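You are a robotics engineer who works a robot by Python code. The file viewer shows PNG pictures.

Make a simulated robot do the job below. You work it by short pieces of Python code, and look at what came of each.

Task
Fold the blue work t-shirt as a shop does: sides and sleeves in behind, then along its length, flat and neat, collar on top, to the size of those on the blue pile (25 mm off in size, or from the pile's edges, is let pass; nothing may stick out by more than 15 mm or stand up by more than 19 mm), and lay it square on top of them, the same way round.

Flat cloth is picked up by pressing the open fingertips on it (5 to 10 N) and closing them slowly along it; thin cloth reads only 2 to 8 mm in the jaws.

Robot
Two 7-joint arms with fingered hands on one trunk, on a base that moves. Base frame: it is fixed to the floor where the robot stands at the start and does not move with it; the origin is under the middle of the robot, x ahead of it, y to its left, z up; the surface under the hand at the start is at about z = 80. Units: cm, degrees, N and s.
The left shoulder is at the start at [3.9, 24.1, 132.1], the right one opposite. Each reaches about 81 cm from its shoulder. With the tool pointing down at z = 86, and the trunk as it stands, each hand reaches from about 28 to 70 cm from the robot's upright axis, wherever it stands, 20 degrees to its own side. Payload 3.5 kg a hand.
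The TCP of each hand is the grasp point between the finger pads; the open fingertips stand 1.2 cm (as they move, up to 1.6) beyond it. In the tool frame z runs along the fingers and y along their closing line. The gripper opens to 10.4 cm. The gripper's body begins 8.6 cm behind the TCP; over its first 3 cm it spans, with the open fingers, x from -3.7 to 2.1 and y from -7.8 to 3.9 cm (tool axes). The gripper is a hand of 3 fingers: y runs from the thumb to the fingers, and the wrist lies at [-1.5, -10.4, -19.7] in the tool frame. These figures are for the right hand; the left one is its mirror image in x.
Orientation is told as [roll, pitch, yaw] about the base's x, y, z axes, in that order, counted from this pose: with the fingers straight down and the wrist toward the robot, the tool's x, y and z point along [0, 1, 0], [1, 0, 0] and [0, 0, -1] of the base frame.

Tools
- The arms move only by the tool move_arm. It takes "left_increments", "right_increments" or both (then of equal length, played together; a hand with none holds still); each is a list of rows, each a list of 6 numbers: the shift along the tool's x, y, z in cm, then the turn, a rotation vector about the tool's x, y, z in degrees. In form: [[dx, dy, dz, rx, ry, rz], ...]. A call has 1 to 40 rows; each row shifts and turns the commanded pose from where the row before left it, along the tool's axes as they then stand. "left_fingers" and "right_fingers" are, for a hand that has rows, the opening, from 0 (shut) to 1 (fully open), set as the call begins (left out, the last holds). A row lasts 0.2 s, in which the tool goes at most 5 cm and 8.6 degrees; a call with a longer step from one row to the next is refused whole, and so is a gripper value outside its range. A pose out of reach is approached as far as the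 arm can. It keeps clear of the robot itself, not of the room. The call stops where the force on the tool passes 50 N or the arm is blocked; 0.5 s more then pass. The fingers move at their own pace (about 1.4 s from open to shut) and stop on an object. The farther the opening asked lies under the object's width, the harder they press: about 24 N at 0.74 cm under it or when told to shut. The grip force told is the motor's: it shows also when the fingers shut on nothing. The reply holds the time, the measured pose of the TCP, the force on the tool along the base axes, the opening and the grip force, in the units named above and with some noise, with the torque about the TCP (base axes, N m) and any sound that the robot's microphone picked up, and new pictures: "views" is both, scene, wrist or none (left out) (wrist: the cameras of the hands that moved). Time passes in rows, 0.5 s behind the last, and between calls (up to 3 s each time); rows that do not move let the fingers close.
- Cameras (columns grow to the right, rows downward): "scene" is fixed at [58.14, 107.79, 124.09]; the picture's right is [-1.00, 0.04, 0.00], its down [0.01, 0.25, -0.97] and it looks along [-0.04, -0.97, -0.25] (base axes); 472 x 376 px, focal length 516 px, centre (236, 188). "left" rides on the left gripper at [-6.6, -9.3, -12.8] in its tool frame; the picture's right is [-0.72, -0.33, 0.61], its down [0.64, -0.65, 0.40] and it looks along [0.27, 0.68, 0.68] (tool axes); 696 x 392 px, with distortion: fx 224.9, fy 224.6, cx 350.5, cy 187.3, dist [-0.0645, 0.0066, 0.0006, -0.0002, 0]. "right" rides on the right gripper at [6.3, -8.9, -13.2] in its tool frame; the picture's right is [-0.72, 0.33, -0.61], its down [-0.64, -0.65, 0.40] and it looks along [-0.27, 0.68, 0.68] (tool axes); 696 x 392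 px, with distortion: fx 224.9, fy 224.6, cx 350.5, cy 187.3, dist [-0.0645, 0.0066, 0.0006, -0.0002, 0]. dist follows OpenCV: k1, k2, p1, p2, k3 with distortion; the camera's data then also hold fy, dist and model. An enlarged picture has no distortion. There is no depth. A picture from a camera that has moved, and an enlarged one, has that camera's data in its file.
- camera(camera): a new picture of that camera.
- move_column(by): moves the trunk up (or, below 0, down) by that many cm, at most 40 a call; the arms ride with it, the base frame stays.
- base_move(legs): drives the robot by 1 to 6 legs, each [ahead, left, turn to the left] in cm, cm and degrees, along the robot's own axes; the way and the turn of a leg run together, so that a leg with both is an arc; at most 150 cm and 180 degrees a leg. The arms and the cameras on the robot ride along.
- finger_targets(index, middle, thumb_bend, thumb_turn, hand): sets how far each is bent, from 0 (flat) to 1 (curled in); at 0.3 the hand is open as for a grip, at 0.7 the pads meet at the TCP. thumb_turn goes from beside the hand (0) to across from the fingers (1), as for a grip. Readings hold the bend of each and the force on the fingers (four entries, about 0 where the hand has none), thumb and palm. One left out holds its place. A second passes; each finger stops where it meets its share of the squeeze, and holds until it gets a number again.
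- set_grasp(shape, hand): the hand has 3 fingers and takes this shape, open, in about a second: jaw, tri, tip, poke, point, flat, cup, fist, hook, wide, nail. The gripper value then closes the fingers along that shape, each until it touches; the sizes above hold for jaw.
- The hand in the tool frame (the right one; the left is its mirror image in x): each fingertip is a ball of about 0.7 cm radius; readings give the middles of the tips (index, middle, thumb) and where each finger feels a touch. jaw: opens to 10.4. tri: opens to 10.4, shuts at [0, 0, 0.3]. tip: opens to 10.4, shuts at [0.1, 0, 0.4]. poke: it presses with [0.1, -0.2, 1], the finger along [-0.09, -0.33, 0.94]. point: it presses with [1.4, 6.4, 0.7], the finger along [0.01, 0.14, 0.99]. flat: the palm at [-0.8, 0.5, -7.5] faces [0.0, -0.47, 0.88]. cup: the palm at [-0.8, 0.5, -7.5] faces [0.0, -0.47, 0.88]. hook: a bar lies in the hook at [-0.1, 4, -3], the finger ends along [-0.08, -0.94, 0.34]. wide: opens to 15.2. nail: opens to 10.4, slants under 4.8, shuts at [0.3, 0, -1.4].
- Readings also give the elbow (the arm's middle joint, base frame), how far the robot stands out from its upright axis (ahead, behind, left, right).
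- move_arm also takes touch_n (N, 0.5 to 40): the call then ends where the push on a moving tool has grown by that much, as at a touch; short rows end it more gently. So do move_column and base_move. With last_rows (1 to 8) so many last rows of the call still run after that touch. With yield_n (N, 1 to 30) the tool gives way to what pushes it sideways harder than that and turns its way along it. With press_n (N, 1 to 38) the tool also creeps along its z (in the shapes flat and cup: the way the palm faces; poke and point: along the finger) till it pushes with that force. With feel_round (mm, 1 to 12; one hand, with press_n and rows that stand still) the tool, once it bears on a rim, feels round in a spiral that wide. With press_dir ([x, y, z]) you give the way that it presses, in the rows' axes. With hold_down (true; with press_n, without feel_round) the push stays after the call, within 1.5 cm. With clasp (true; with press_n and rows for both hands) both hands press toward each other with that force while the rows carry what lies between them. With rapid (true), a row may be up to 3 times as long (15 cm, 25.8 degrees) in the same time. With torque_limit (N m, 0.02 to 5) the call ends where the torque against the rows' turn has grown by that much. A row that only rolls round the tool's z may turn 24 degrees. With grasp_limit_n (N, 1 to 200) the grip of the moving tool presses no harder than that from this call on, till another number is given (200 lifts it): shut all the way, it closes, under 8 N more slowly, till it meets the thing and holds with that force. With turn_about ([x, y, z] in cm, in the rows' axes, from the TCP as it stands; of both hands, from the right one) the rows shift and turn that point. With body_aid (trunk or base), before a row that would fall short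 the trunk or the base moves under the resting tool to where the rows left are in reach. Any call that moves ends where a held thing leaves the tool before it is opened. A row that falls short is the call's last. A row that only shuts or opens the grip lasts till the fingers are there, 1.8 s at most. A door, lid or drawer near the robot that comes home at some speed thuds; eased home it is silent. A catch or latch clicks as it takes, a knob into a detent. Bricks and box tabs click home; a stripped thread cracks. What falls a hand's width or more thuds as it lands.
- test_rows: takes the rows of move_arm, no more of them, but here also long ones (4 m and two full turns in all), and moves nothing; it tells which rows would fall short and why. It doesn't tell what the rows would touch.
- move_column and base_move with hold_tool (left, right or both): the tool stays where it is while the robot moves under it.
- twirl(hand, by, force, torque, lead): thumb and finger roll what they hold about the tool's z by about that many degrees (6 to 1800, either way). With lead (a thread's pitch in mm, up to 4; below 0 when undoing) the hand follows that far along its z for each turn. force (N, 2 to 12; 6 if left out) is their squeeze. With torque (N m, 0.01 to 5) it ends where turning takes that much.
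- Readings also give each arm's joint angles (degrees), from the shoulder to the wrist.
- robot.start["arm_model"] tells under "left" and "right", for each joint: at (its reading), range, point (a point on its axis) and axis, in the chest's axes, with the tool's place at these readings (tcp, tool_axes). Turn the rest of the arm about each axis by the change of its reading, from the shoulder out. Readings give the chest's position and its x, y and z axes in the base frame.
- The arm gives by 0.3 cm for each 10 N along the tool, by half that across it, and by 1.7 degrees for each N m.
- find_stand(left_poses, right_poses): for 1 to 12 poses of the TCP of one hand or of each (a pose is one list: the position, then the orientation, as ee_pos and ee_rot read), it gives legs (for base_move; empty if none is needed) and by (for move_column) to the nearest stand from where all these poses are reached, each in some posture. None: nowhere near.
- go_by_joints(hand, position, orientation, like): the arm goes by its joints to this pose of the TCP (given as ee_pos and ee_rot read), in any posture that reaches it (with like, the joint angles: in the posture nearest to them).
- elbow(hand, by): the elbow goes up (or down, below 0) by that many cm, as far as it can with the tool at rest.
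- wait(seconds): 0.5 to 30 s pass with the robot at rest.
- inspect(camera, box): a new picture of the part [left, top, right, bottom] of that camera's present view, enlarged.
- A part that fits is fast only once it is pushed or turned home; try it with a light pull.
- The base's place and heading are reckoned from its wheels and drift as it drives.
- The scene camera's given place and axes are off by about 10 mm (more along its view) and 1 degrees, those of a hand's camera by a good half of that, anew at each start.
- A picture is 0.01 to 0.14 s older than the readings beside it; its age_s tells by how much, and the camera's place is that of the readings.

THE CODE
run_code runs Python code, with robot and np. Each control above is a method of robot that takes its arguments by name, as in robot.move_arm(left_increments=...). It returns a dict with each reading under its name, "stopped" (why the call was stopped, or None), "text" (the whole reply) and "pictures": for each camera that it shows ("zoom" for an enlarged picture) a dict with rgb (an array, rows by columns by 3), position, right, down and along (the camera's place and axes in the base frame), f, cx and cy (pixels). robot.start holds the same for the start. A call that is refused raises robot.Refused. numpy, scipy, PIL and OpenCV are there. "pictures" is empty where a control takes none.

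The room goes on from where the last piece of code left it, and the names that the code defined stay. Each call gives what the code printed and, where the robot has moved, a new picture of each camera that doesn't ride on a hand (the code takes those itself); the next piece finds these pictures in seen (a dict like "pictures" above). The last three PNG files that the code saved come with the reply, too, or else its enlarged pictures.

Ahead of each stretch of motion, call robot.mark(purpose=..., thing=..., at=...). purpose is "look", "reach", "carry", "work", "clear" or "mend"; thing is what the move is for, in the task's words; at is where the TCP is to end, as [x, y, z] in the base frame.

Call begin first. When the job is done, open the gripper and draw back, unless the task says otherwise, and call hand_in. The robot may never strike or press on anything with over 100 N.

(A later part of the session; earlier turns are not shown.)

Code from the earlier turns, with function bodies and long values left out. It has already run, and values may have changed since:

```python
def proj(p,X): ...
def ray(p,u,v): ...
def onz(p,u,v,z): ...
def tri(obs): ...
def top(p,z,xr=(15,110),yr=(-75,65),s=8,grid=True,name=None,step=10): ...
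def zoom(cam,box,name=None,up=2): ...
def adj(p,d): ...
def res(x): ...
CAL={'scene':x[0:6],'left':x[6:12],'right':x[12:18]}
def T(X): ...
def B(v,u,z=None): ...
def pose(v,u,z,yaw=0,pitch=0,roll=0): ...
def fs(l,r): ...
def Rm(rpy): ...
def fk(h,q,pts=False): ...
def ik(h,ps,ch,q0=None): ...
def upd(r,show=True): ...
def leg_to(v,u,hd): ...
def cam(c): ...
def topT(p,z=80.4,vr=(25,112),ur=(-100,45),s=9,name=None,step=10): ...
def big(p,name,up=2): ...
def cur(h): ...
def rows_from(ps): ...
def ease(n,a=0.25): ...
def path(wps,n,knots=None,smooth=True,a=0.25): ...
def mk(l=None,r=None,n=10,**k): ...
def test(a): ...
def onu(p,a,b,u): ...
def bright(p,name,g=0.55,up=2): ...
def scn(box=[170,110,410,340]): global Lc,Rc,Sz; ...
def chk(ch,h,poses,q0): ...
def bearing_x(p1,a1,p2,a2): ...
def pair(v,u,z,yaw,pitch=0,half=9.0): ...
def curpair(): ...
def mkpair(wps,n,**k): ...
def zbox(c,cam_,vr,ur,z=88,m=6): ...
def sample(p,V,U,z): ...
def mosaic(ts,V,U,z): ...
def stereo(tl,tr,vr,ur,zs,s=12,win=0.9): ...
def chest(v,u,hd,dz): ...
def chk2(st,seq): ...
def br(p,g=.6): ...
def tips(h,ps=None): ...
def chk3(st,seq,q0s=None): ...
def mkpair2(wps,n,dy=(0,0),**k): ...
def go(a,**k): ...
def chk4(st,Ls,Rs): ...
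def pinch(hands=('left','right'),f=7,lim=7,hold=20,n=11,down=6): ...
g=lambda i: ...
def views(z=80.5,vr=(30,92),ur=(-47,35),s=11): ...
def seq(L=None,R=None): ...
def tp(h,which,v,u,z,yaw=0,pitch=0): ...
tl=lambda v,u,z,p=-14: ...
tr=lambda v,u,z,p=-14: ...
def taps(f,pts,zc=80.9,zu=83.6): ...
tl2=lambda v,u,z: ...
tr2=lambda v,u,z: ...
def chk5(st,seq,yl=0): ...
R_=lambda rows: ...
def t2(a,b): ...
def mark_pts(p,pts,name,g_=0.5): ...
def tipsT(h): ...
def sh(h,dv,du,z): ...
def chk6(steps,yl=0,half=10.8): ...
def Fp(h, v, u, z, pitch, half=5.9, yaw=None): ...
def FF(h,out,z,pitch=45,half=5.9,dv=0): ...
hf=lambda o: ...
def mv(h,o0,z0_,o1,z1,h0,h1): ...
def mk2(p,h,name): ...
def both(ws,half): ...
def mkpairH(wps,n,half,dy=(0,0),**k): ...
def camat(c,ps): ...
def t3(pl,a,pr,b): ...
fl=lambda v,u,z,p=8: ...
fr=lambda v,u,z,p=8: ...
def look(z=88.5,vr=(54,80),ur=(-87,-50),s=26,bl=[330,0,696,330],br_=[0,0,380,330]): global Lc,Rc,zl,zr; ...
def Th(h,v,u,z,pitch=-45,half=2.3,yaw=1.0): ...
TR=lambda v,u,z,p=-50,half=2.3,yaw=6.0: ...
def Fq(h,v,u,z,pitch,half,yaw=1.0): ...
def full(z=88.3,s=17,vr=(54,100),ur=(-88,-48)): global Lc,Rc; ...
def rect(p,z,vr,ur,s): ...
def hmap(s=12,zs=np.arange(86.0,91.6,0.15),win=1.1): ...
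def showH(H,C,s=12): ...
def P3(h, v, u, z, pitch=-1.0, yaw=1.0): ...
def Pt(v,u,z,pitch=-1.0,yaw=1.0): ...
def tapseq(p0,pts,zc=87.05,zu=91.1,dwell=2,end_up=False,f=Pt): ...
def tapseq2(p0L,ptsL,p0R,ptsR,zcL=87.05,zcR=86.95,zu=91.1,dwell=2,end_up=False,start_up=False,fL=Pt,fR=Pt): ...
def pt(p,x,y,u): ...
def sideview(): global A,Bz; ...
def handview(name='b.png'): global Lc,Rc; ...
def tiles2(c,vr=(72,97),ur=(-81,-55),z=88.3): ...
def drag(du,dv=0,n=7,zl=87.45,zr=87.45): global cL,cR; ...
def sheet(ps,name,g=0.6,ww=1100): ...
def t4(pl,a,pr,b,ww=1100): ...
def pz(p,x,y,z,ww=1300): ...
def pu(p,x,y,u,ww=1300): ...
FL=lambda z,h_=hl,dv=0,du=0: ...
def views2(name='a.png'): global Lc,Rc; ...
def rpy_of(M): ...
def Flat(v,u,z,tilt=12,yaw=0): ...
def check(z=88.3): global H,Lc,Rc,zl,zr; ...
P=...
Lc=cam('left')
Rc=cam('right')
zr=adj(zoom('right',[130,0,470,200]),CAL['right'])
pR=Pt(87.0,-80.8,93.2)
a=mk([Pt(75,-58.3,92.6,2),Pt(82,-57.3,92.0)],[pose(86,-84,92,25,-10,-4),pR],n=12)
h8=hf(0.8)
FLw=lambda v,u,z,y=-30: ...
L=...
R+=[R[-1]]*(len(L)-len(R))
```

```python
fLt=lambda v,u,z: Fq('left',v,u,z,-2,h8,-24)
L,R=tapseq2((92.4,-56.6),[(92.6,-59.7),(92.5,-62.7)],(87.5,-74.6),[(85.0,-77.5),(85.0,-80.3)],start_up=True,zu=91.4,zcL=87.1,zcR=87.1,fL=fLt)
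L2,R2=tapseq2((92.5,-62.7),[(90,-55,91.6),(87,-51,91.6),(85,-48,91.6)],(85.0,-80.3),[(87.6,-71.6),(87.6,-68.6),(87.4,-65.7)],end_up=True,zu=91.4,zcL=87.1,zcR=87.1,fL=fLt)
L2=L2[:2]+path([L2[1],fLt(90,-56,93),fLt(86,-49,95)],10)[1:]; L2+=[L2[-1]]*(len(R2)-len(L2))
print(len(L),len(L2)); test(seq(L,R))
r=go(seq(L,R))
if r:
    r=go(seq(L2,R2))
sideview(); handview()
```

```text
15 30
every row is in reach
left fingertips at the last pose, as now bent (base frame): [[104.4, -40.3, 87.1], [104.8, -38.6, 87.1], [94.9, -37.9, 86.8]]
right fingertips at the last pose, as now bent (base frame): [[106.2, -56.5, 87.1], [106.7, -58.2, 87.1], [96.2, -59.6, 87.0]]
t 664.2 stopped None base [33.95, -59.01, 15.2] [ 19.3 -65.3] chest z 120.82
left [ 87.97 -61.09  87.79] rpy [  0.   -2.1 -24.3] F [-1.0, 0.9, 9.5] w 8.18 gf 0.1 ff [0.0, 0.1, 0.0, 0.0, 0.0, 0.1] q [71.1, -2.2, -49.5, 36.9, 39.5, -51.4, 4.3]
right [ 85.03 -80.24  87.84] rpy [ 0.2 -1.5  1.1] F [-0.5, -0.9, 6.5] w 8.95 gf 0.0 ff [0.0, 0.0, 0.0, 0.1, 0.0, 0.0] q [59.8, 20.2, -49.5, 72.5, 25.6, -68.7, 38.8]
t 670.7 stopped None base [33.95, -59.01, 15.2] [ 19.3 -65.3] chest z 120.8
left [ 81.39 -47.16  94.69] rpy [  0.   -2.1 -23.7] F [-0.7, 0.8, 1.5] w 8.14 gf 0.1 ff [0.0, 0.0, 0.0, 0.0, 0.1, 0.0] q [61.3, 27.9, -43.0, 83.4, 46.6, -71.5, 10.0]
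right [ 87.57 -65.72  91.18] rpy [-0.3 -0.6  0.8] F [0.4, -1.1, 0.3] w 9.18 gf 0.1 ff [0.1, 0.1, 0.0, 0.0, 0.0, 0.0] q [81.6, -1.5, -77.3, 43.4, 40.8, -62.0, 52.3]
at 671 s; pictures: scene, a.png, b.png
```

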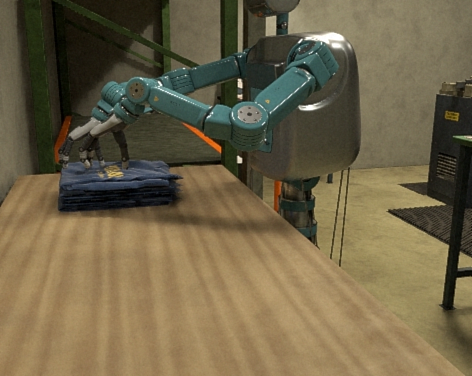

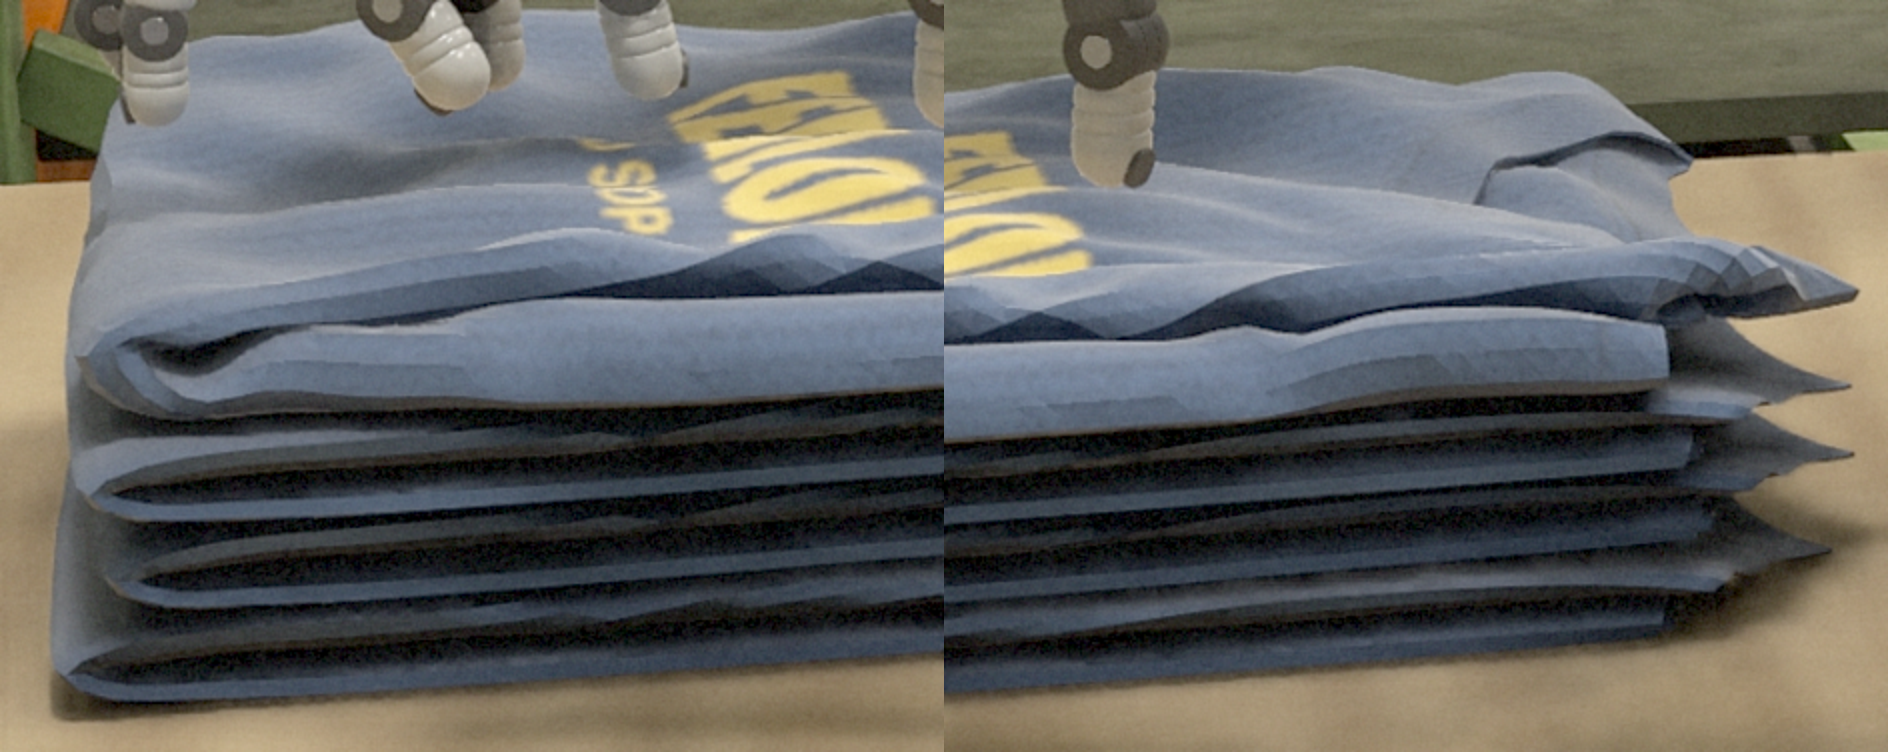

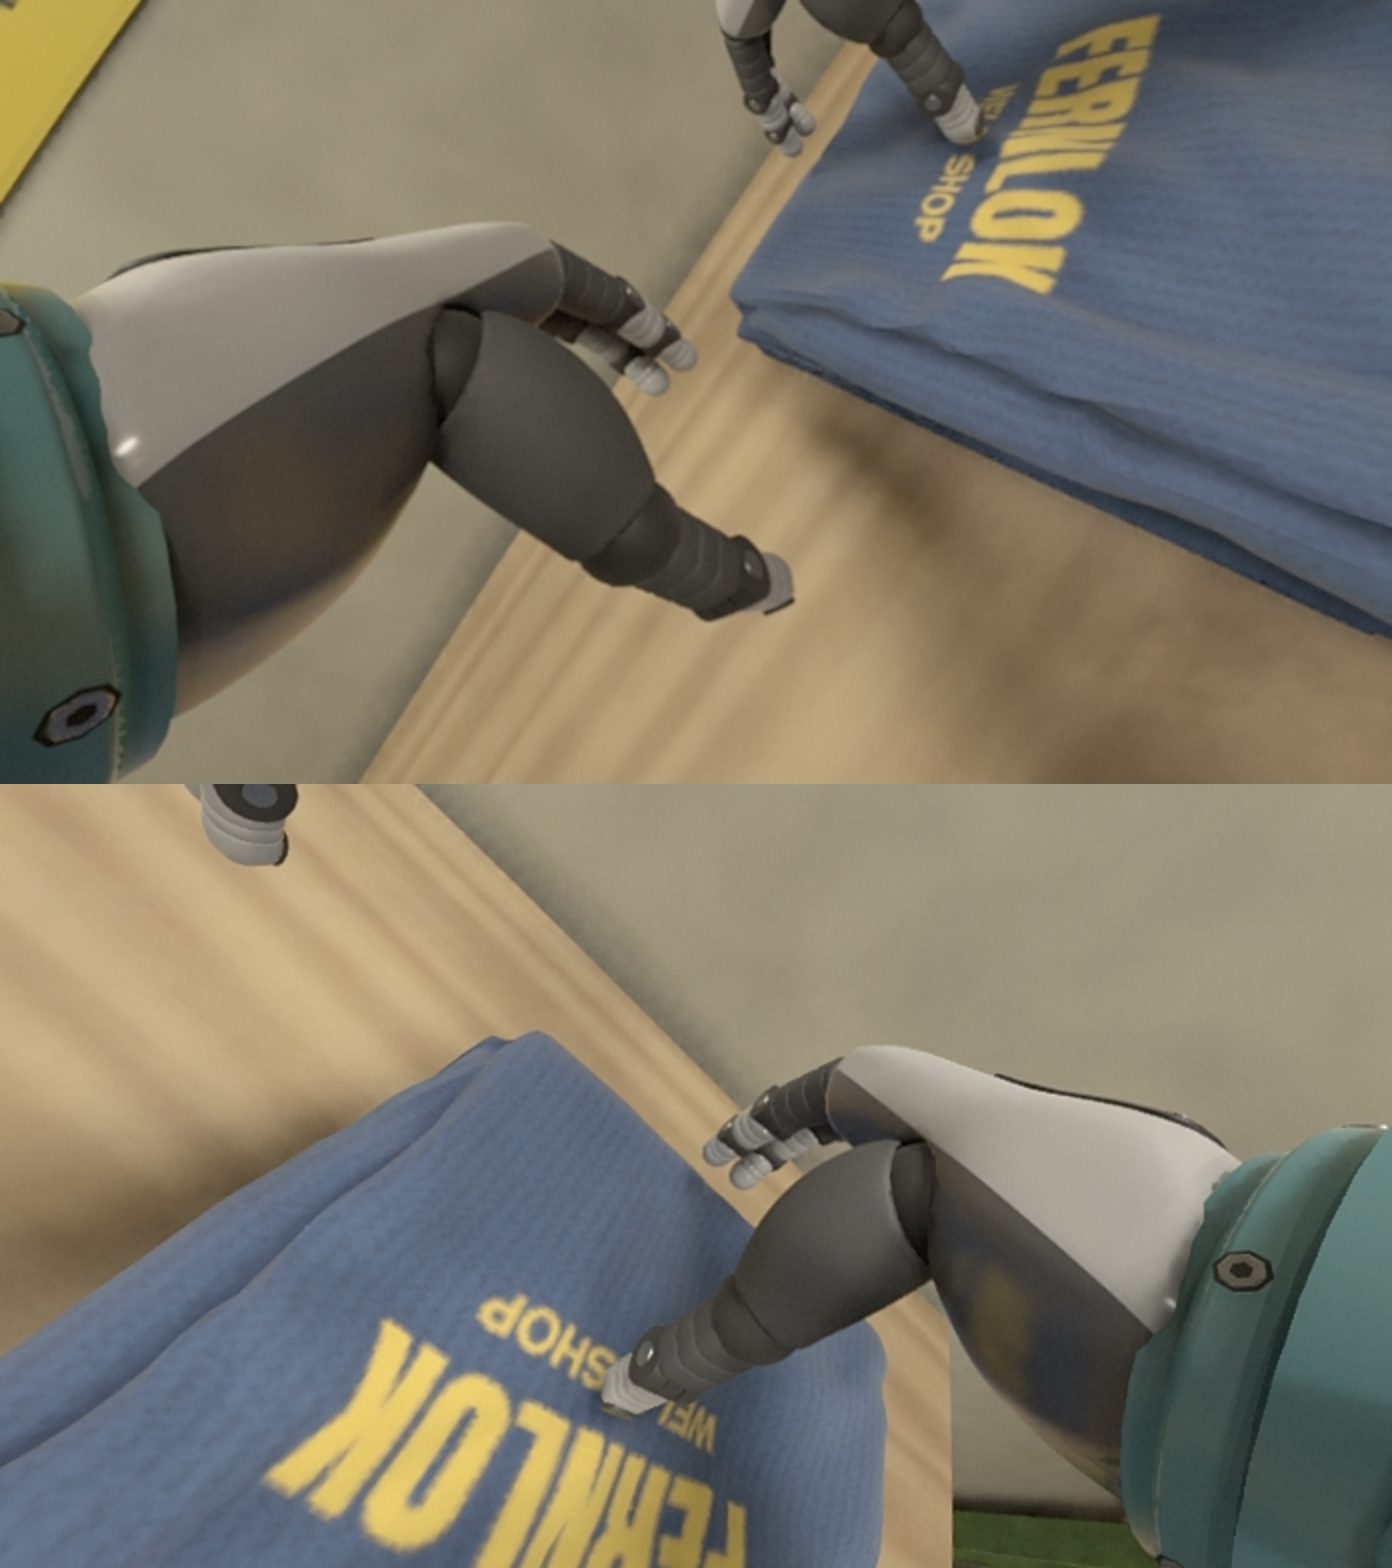

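```python
robot.mark(purpose='clear',thing='blue work t-shirt',at=B(68,-80,102).tolist())
r=go(mk([pose(78,-50,96,-16,0),pose(73,-54.5,96,-4,3)],[pose(84,-69,94.5,1,0),pose(74,-78,96,1,3)],n=10))
r=upd(robot.move_column(by=8))
r=go(mk([pose(69,-55.5,104,1,6)],[pose(69,-81,104,1,6)],n=5))
full(z=88.0,s=16,vr=(54,100),ur=(-90,-48))
Hm,Cm=hmap(); showH(Hm,Cm)
z=robot.inspect(camera='scene',box=[48,125,198,225])['pictures']['zoom']; bright(z,'b.png',0.7)
handview('c.png')
```

```text
t 673.1 stopped None base [33.95, -59.01, 15.2] [ 19.3 -65.3] chest z 120.73
left [ 73.04 -54.51  96.01] rpy [ 0.1  3.2 -4.2] F [-0.4, 0.6, 1.1] w 8.14 gf 0.1 ff [0.0, 0.0, 0.1, 0.1, 0.0, 0.0] q [59.0, 20.5, -48.0, 103.4, 29.4, -97.2, 45.7]
right [ 73.92 -78.    96.1 ] rpy [0.  2.8 0.8] F [-0.4, -1.1, -0.5] w 9.18 gf 0.0 ff [0.1, 0.0, 0.0, 0.0, 0.1, 0.0] q [78.2, 36.1, -73.6, 106.1, 45.0, -85.0, 66.6]
t 674.7 stopped None base [33.96, -59.01, 15.2] [ 19.3 -65.3] chest z 128.75
left [ 73.09 -54.5  103.91] rpy [ 0.   3.3 -4.2] F [-0.6, 0.8, 0.8] w 8.14 gf 0.0 ff [0.0, 0.0, 0.1, 0.0, 0.0, 0.1] q [50.7, 12.2, -37.1, 98.0, 20.3, -98.8, 34.2]
right [ 73.96 -77.99 103.99] rpy [0.  3.  0.8] F [0.2, -0.9, -0.4] w 9.18 gf 0.0 ff [0.1, 0.0, 0.0, 0.1, 0.1, 0.0] q [58.7, 26.3, -49.8, 100.6, 32.2, -94.1, 49.8]
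t 676.1 stopped None base [33.95, -59.01, 15.2] [ 19.3 -65.3] chest z 128.78
left [ 68.93 -55.52 104.07] rpy [-0.2  5.5  1. ] F [0.1, 0.4, 0.8] w 8.14 gf 0.1 ff [0.0, 0.0, 0.0, 0.0, 0.0, 0.0] q [49.6, 13.0, -40.7, 105.9, 20.2, -107.0, 44.6]
right [ 68.89 -80.95 104.08] rpy [0.3 6.1 1. ] F [0.4, -0.2, -0.5] w 9.18 gf 0.1 ff [0.0, 0.0, 0.1, 0.0, 0.0, 0.1] q [54.1, 33.4, -46.5, 112.6, 37.0, -99.5, 52.1]
   v\u   -55   -57   -59   -61   -63   -65   -67   -69   -71   -73   -75   -77   -79   -81
   93   91.6  91.6  88.3  88.3  88.3  88.3  89.0  88.9  87.5  87.7  88.3  90.1  90.1  88.7
   91      .     .  88.1  91.1  91.0  91.0  90.5  90.4  87.4  89.0  91.6  91.3  90.4  88.9
   89   88.1  88.1  88.0  88.0  91.0  91.1  91.6  91.6  91.6  88.1  91.6  91.4  89.3  89.0
   87      .  88.4  88.0  88.0  88.6  88.4  88.3  88.6  88.3  88.1     .  89.2  89.3     .
   85      .  88.4  88.1  88.1  88.4  88.4  88.7  88.7  88.1  88.0  88.3  88.7  89.0     .
   83   88.3  88.3  88.0  88.1  88.4  88.4  88.7  88.6  88.1  88.0  88.3  88.4  88.7  87.2
   81   88.4  88.3  88.0  88.0  88.3  88.6  88.7  88.3  88.1  88.4  88.4  88.6  88.7     .
   79   88.1  88.1  88.0  88.1  88.6  88.9  88.9  88.3  88.4  88.6  88.7  88.9  88.9     .
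   77   88.0  88.1  88.0  88.1  88.6  89.0  88.7  88.4  88.6  88.6  88.9  89.0     .     .
   75      .  88.3  88.1  88.1  88.4  88.9  88.7  88.6  88.7  88.3  88.7     .  89.6     .
   73      .  88.6  88.1  88.0  88.3  88.7  88.7  88.7  91.6  88.1     .  89.6     .  88.0
   71   88.4  88.6  88.0  87.8  88.3  88.6  88.6  88.3  88.0  88.1     .  89.6     .  88.0
   69   88.3  88.4  88.1  88.1  88.4  88.6  88.4  87.8  87.8     .  89.3  89.5     .     .
   67   88.4  88.4  88.3  88.3  88.4  88.3  88.3  87.7  88.0  88.7  89.0  89.2  86.0     .
   65   88.4  88.4  88.1     .  87.4  88.3  88.4  87.7  88.0  88.0  88.1  89.0  87.4  87.2
   63      .     .  87.1  87.1  87.1  86.8  86.8  86.0  86.0  88.1  88.3     .  87.2     .
   61      .  86.2  87.1  87.2  87.1  86.0  87.2  86.0  86.0  87.4  86.5     .     .     .
at 676 s; pictures: scene, a.png, b.png, c.png
```

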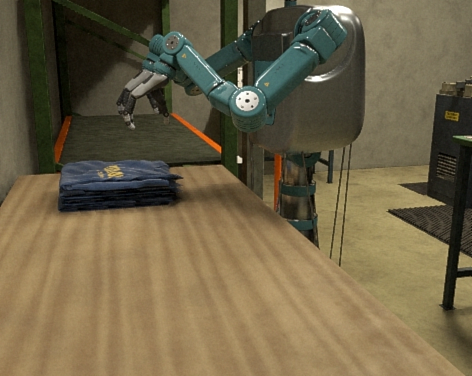

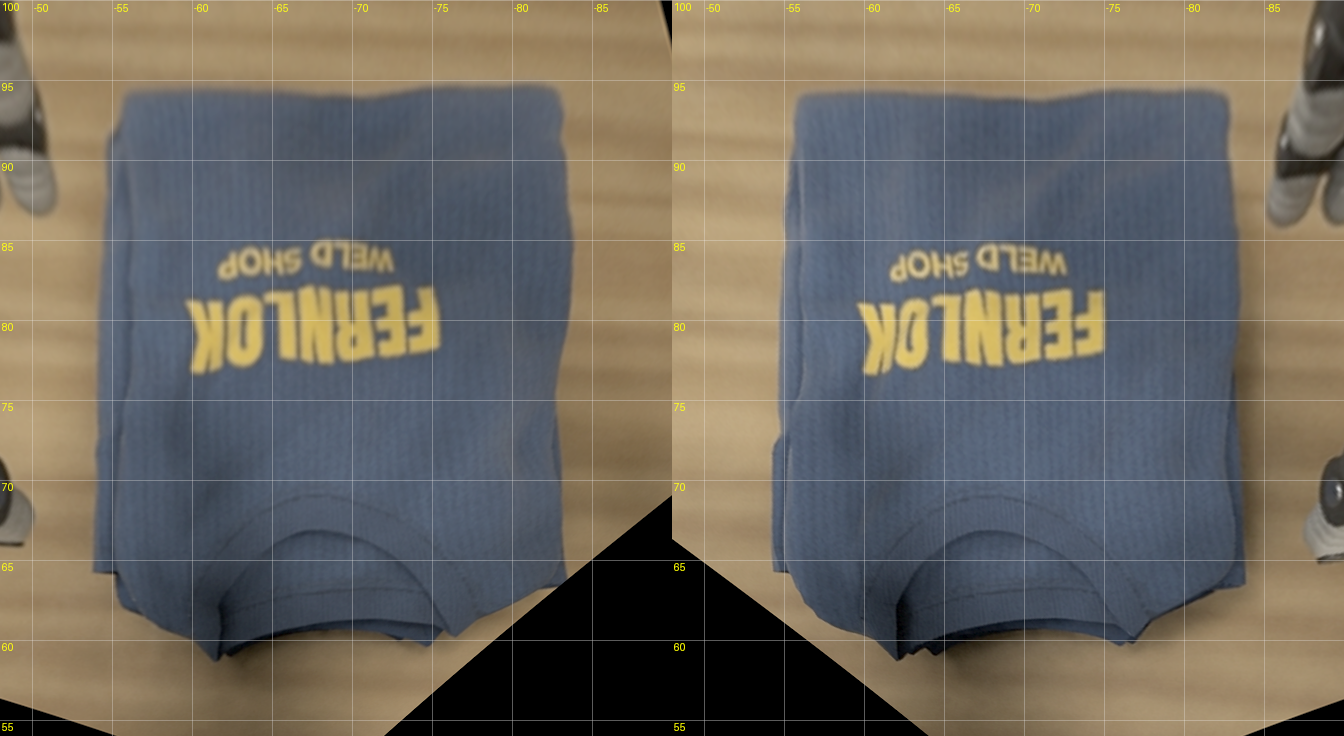

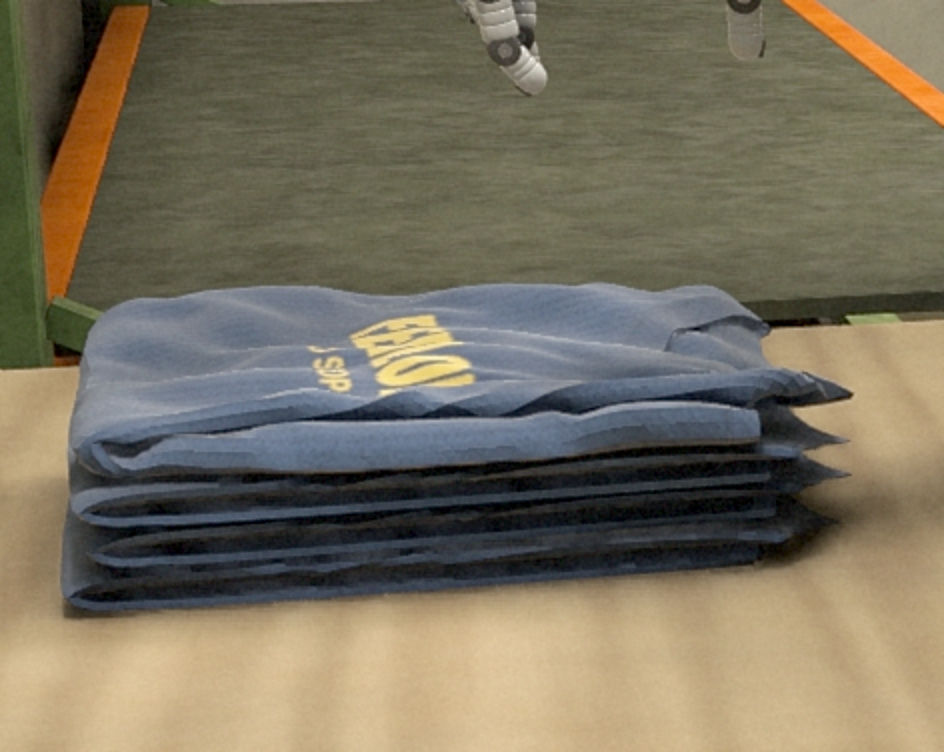

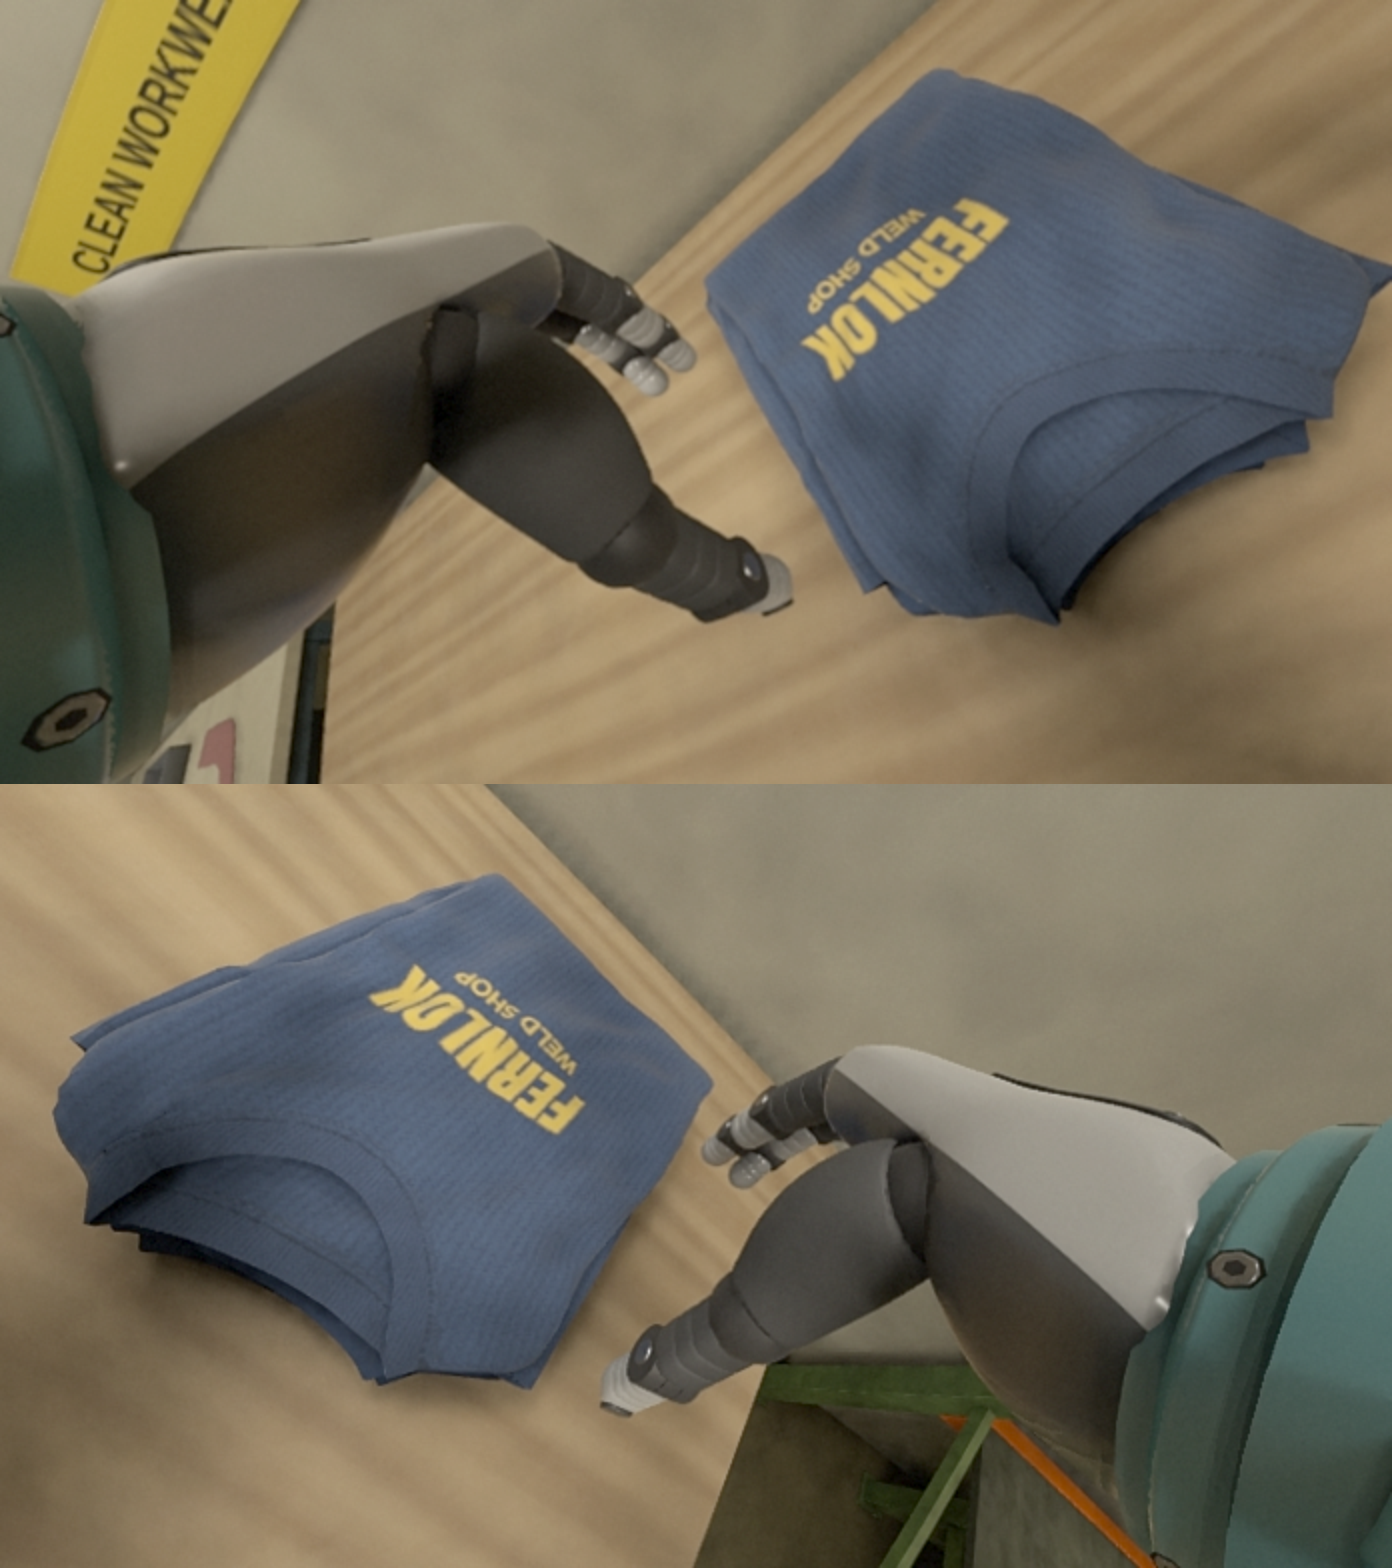

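```python
zl=adj(zoom('left',[390,225,560,320]),CAL['left']); zr=adj(zoom('right',[15,85,185,230]),CAL['right'])
zl2=adj(zoom('left',[560,90,696,230]),CAL['left']); zr2=adj(zoom('right',[170,210,330,310]),CAL['right'])
sheet([zl,zr],'a.png'); sheet([zl2,zr2],'b.png')
print(t2((864,594),(72,1037-784)), t2((1057,625),(85,1223-784)), t2((1333,416),(383,1384-784)))
```

```text
(array([ 64.5, -53.4,  86.6]), [[-0.2, -0.4], [-0.6, 0.3]]) (array([ 58.6, -61.4,  86.6]), [[-0.2, -0.2], [-0.3, 0.2]]) (array([ 60.1, -76.9,  87.2]), [[1.8, 1.2], [1.1, -1.3]])
at 676 s; pictures: a.png, b.png
```

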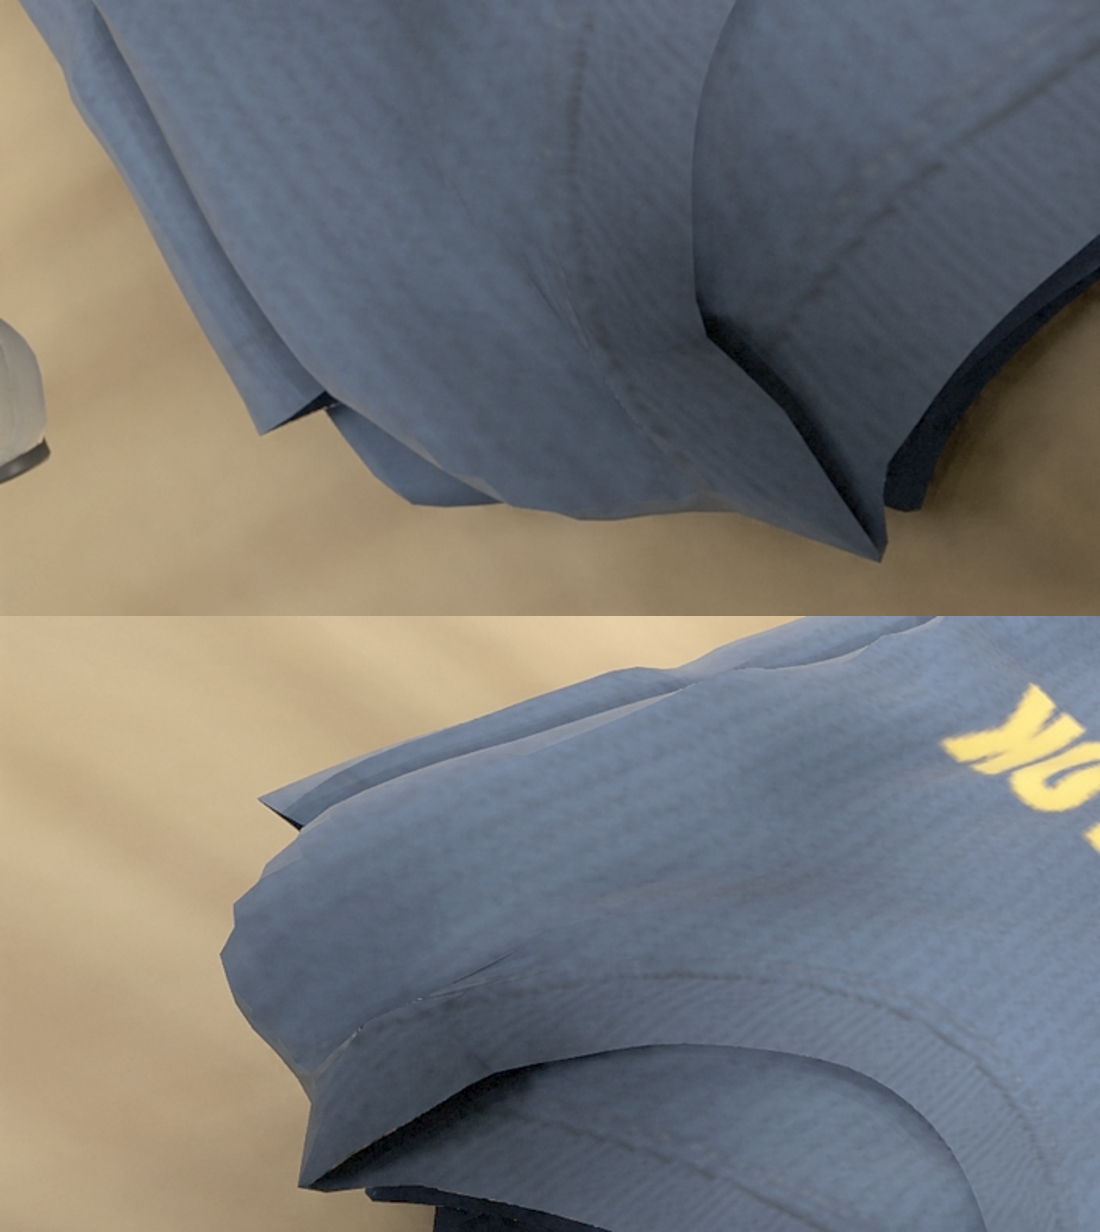

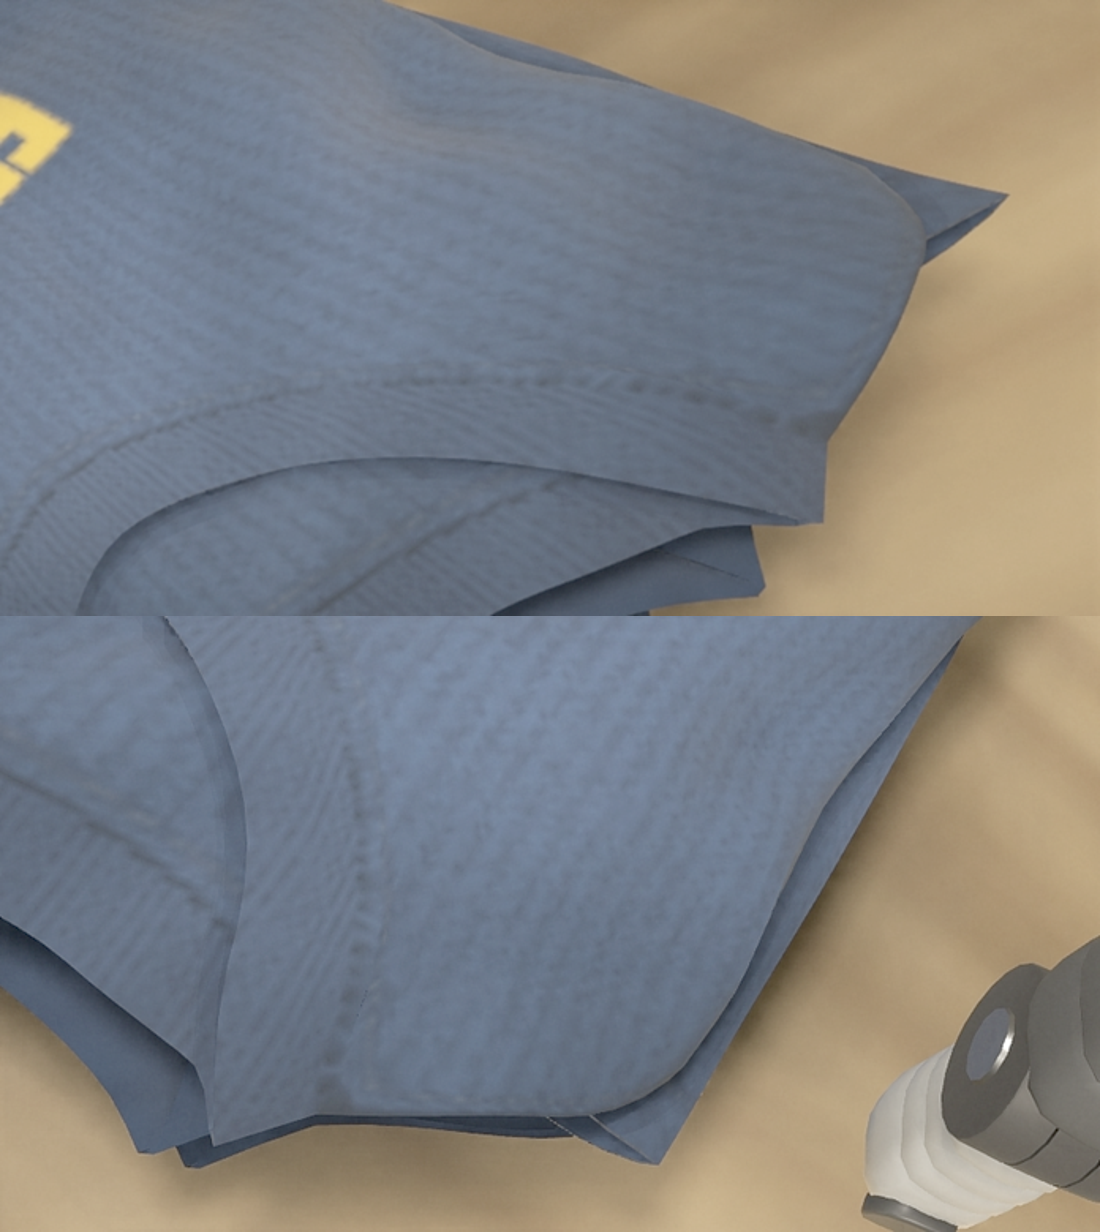

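```python
print('hem L',t4(zl,(260,434),zr,(259,183)))
print('hem R',t4(zl2,(1008,196),zr2,(660,548)))
print('collar R',t4(zl2,(823,521),zr2,(213,530)),'pile collar R',t4(zl2,(763,593),zr2,(143,537)))
s=zl['rgb'].shape[1]/1100
print('pile L edge',[T(onz(zl,x*s,y*s,z)).round(1).tolist() for x,y,z in ((328,410,85.1),(412,503,85.1),(900,511,84.1))])
print('bottom L edge',[T(onz(zl,x*s,y*s,86.8)).round(1).tolist() for x,y in ((180,280),(75,100),(60,60),(20,0))])
s=zr2['rgb'].shape[1]/1100
print('bottom R edge',[T(onz(zr2,x*s,(y-616)*s,86.3)).round(1).tolist() for x,y in ((660,1164),(760,985),(870,800),(975,620))])
print('top R edge',[T(onz(zr2,x*s,(y-616)*s,88)).round(1).tolist() for x,y in ((600,1112),(680,1070),(750,950),(820,800),(950,650))])
print('top R far',[T(onz(Rc,x/2,(y-784)/2,87.8)).round(1).tolist() for x,y in ((640,1205),(665,1175),(690,1130),(712,1082))])
```

```text
hem L ([64.4, -53.3, 86.6], array([[-0.4, -0.7],
       [-0.7,  0.4]]))
hem R ([63.6, -84.1, 87.2], array([[-0.3,  0. ],
       [-0.1,  0.2]]))
collar R ([60.2, -76.9, 87.1], array([[-0.2, -0. ],
       [-0.1,  0.1]])) pile collar R ([59.5, -76.1, 84.8], array([[-1.6, -0.9],
       [-1.3,  1.5]]))
pile L edge [[64.3, -54.5, 85.1], [62.2, -55.0, 85.1], [58.8, -62.2, 84.1]]
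bottom L edge [[67.7, -53.6, 86.8], [72.4, -53.7, 86.8], [73.4, -53.8, 86.8], [75.4, -53.8, 86.8]]
bottom R edge [[63.7, -84.4, 86.3], [67.7, -84.1, 86.3], [72.8, -83.8, 86.3], [78.8, -83.5, 86.3]]
top R edge [[63.7, -82.2, 88.0], [65.1, -83.1, 88.0], [67.8, -82.9, 88.0], [71.4, -82.3, 88.0], [76.7, -83.0, 88.0]]
top R far [[78.2, -83.3, 87.8], [81.9, -83.7, 87.8], [87.5, -83.3, 87.8], [94.1, -82.5, 87.8]]
at 676 s; pictures: none, as the robot has not moved
```

```python
robot.mark(purpose='work',thing='blue work t-shirt',at=B(70.2,-54.1,87.6).tolist())
PLn=lambda u,z,v=70.2: Pt(v,u,z,-2,2); PRn=lambda u,z,v=69.9: Pt(v,u,z,2,-4)
a=mk([Pt(69.8,-51.5,95,1,2),PLn(-50.7,89),PLn(-51.0,87.0)],[Pt(69.6,-86.3,95,4,-2),PRn(-87.4,89),PRn(-87.0,86.6)],n=11)
Ls=[PLn(u,z) for u,z in ((-51.6,86.9),(-52.2,86.9),(-52.8,87.0),(-53.3,87.15),(-53.75,87.35),(-54.1,87.55),(-54.2,87.6))]
Rs=[PRn(u,z) for u,z in ((-86.3,86.6),(-85.6,86.6),(-84.9,86.6),(-84.3,86.7),(-83.8,86.8),(-83.4,86.9),(-83.25,86.95))]
r=go(a)
r=go(seq(Ls,Rs),touch_n=5)
print(tips('left').tolist(),tips('right').tolist())
handview('a.png'); z=robot.inspect(camera='scene',box=[48,125,198,225])['pictures']['zoom']; bright(z,'b.png',0.7)
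```

```text
t 678.7 stopped None base [33.95, -59.01, 15.2] [ 19.3 -65.3] chest z 128.76
left [ 70.12 -50.9   87.32] rpy [ 0.4 -1.8  1.8] F [-0.3, 0.4, 1.0] w 8.14 gf 0.0 ff [0.1, 0.0, 0.0, 0.0, 0.1, 0.0] q [31.4, 21.7, -45.5, 96.6, 6.4, -73.4, 47.1]
right [ 69.96 -87.05  87.01] rpy [-0.5  2.2 -3.7] F [0.0, -0.7, -0.2] w 9.18 gf 0.1 ff [0.0, 0.0, 0.0, 0.0, 0.1, 0.0] q [34.5, 38.5, -49.5, 100.0, 19.6, -70.4, 53.5]
t 681.0 stopped None base [33.95, -59.01, 15.2] [ 19.3 -65.3] chest z 128.74
left [ 70.23 -54.22  88.  ] rpy [-0.2 -2.1  2.3] F [-0.5, 0.5, -0.9] w 8.14 gf 0.1 ff [0.0, 0.1, 0.0, 0.0, 0.1, 0.0] q [32.5, 16.9, -46.8, 95.4, 3.5, -76.0, 48.8]
right [ 69.96 -83.32  87.3 ] rpy [ 0.2  1.8 -4.3] F [-0.6, -0.8, -0.5] w 9.18 gf 0.0 ff [0.0, 0.0, 0.0, 0.1, 0.0, 0.0] q [36.0, 33.8, -51.7, 99.8, 16.4, -73.7, 56.8]
[[75.1, -54.7, 87.8], [75.0, -52.9, 87.8], [65.2, -54.5, 87.5]] [[75.2, -83.1, 86.8], [75.1, -84.8, 86.7], [64.6, -82.9, 87.1]]
at 681 s; pictures: scene, a.png, b.png
```

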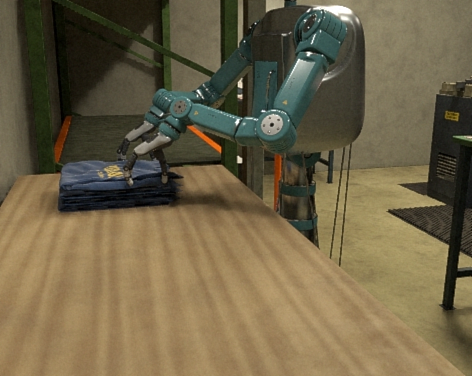

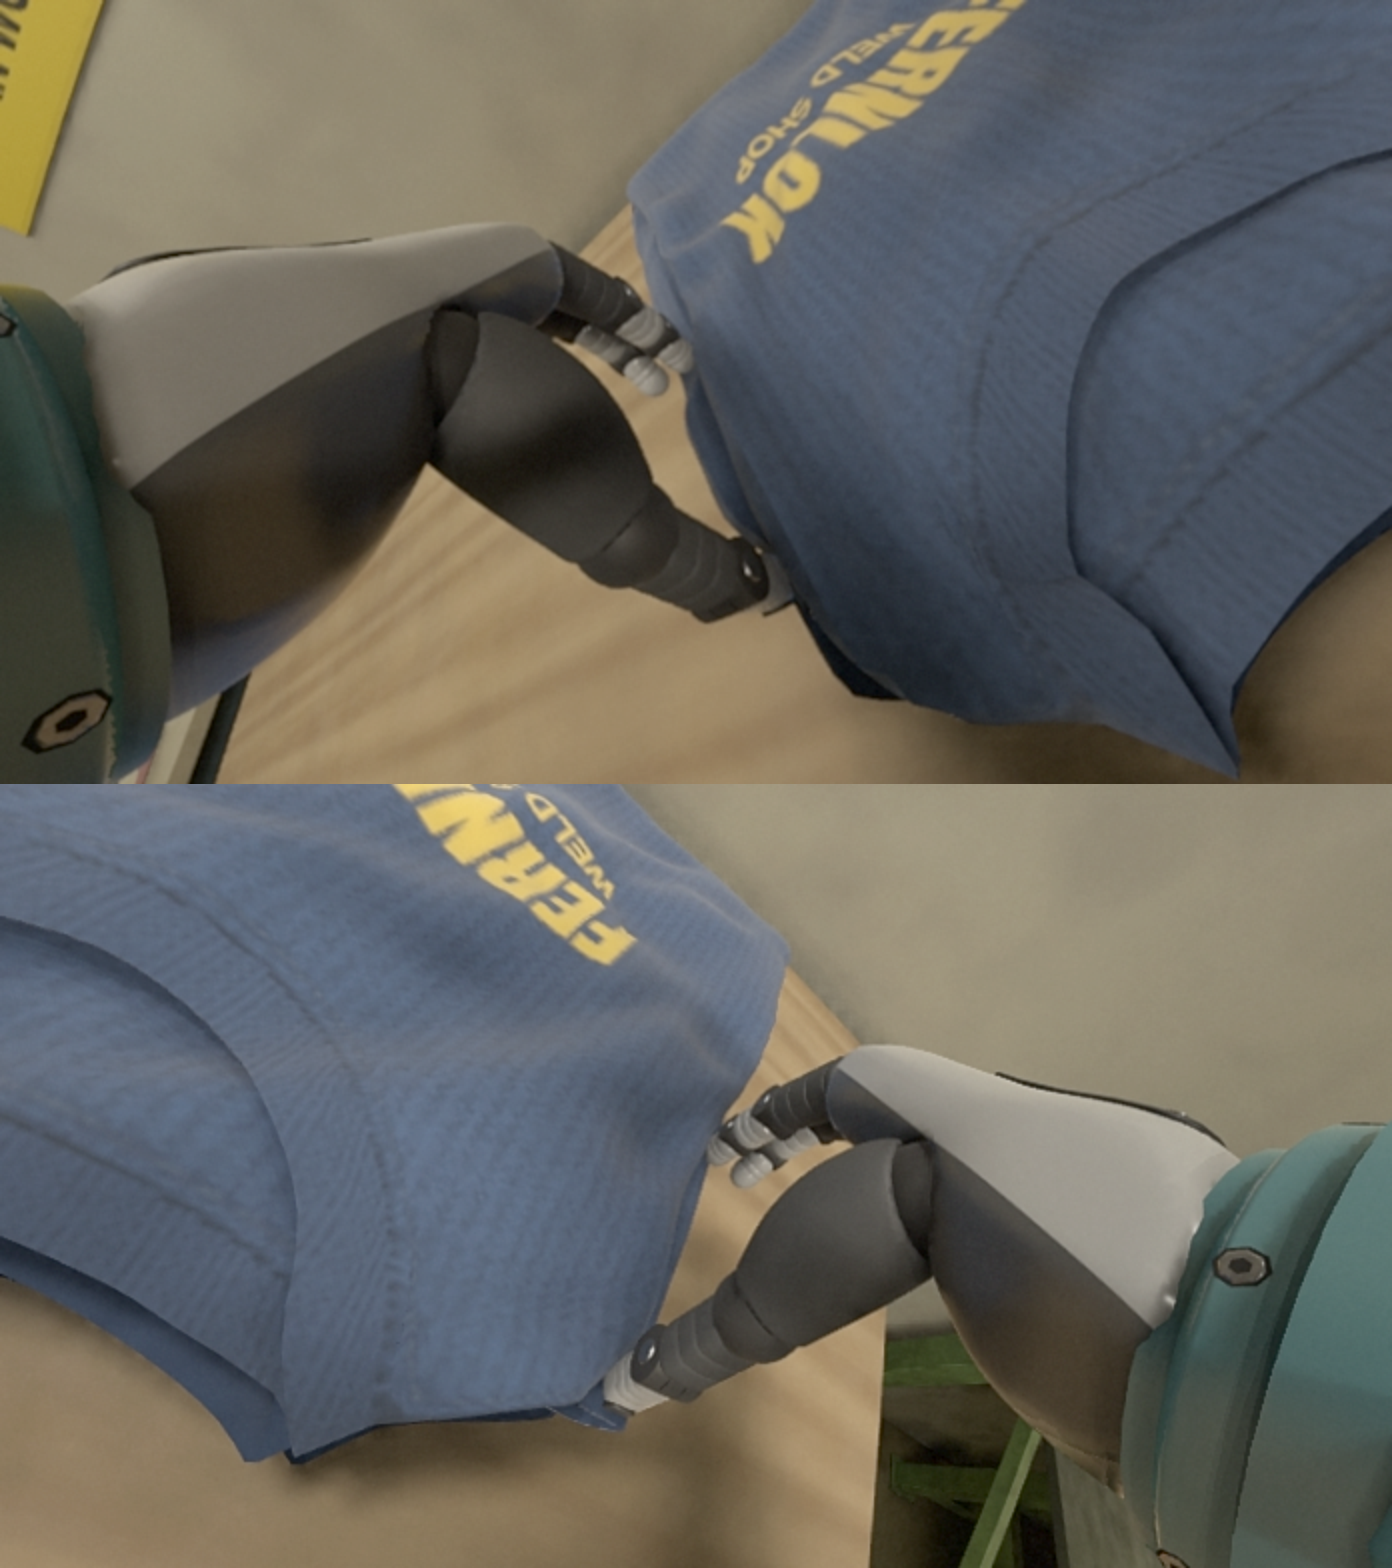

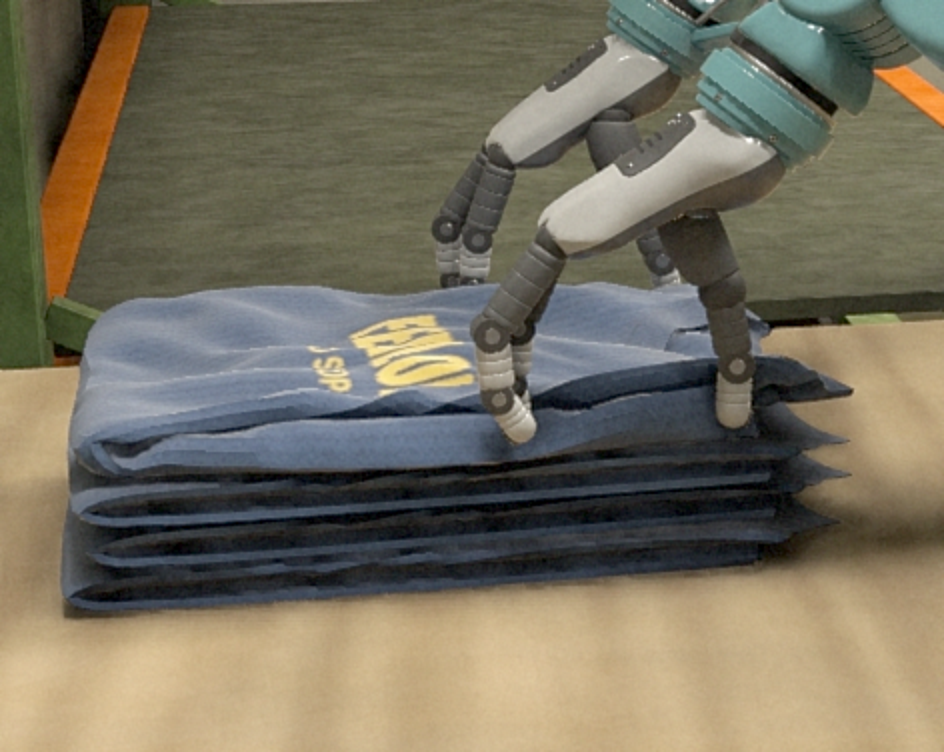

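```python
r=go(seq([PLn(u,z) for u,z in ((-53.7,87.6),(-52.8,87.6),(-51.9,87.5),(-51.4,87.4))],[PRn(u,z) for u,z in ((-83.8,86.95),(-84.7,86.95),(-85.8,87),(-86.5,87))]))
handview('a.png'); z=robot.inspect(camera='scene',box=[48,125,198,225])['pictures']['zoom']; bright(z,'b.png',0.7)
full(z=87.0,s=16,vr=(54,100),ur=(-90,-48)); import shutil; shutil.copy('a.png','c.png'); handview('a.png')
```

```text
t 682.1 stopped None base [33.95, -59.01, 15.2] [ 19.3 -65.3] chest z 128.74
left [ 70.15 -51.44  87.7 ] rpy [-0.1 -1.6  1.8] F [0.0, -0.3, -0.3] w 8.14 gf 0.1 ff [0.0, 0.0, 0.0, 0.0, 0.1, 0.0] q [31.4, 20.8, -44.8, 96.8, 6.5, -74.1, 46.6]
right [ 69.83 -86.46  87.31] rpy [ 0.3  1.8 -4.2] F [-0.1, -0.4, -0.5] w 9.18 gf 0.1 ff [0.0, 0.0, 0.0, 0.0, 0.1, 0.0] q [34.5, 38.4, -49.8, 100.9, 19.1, -70.9, 55.0]
at 682 s; pictures: scene, b.png, c.png, a.png
```

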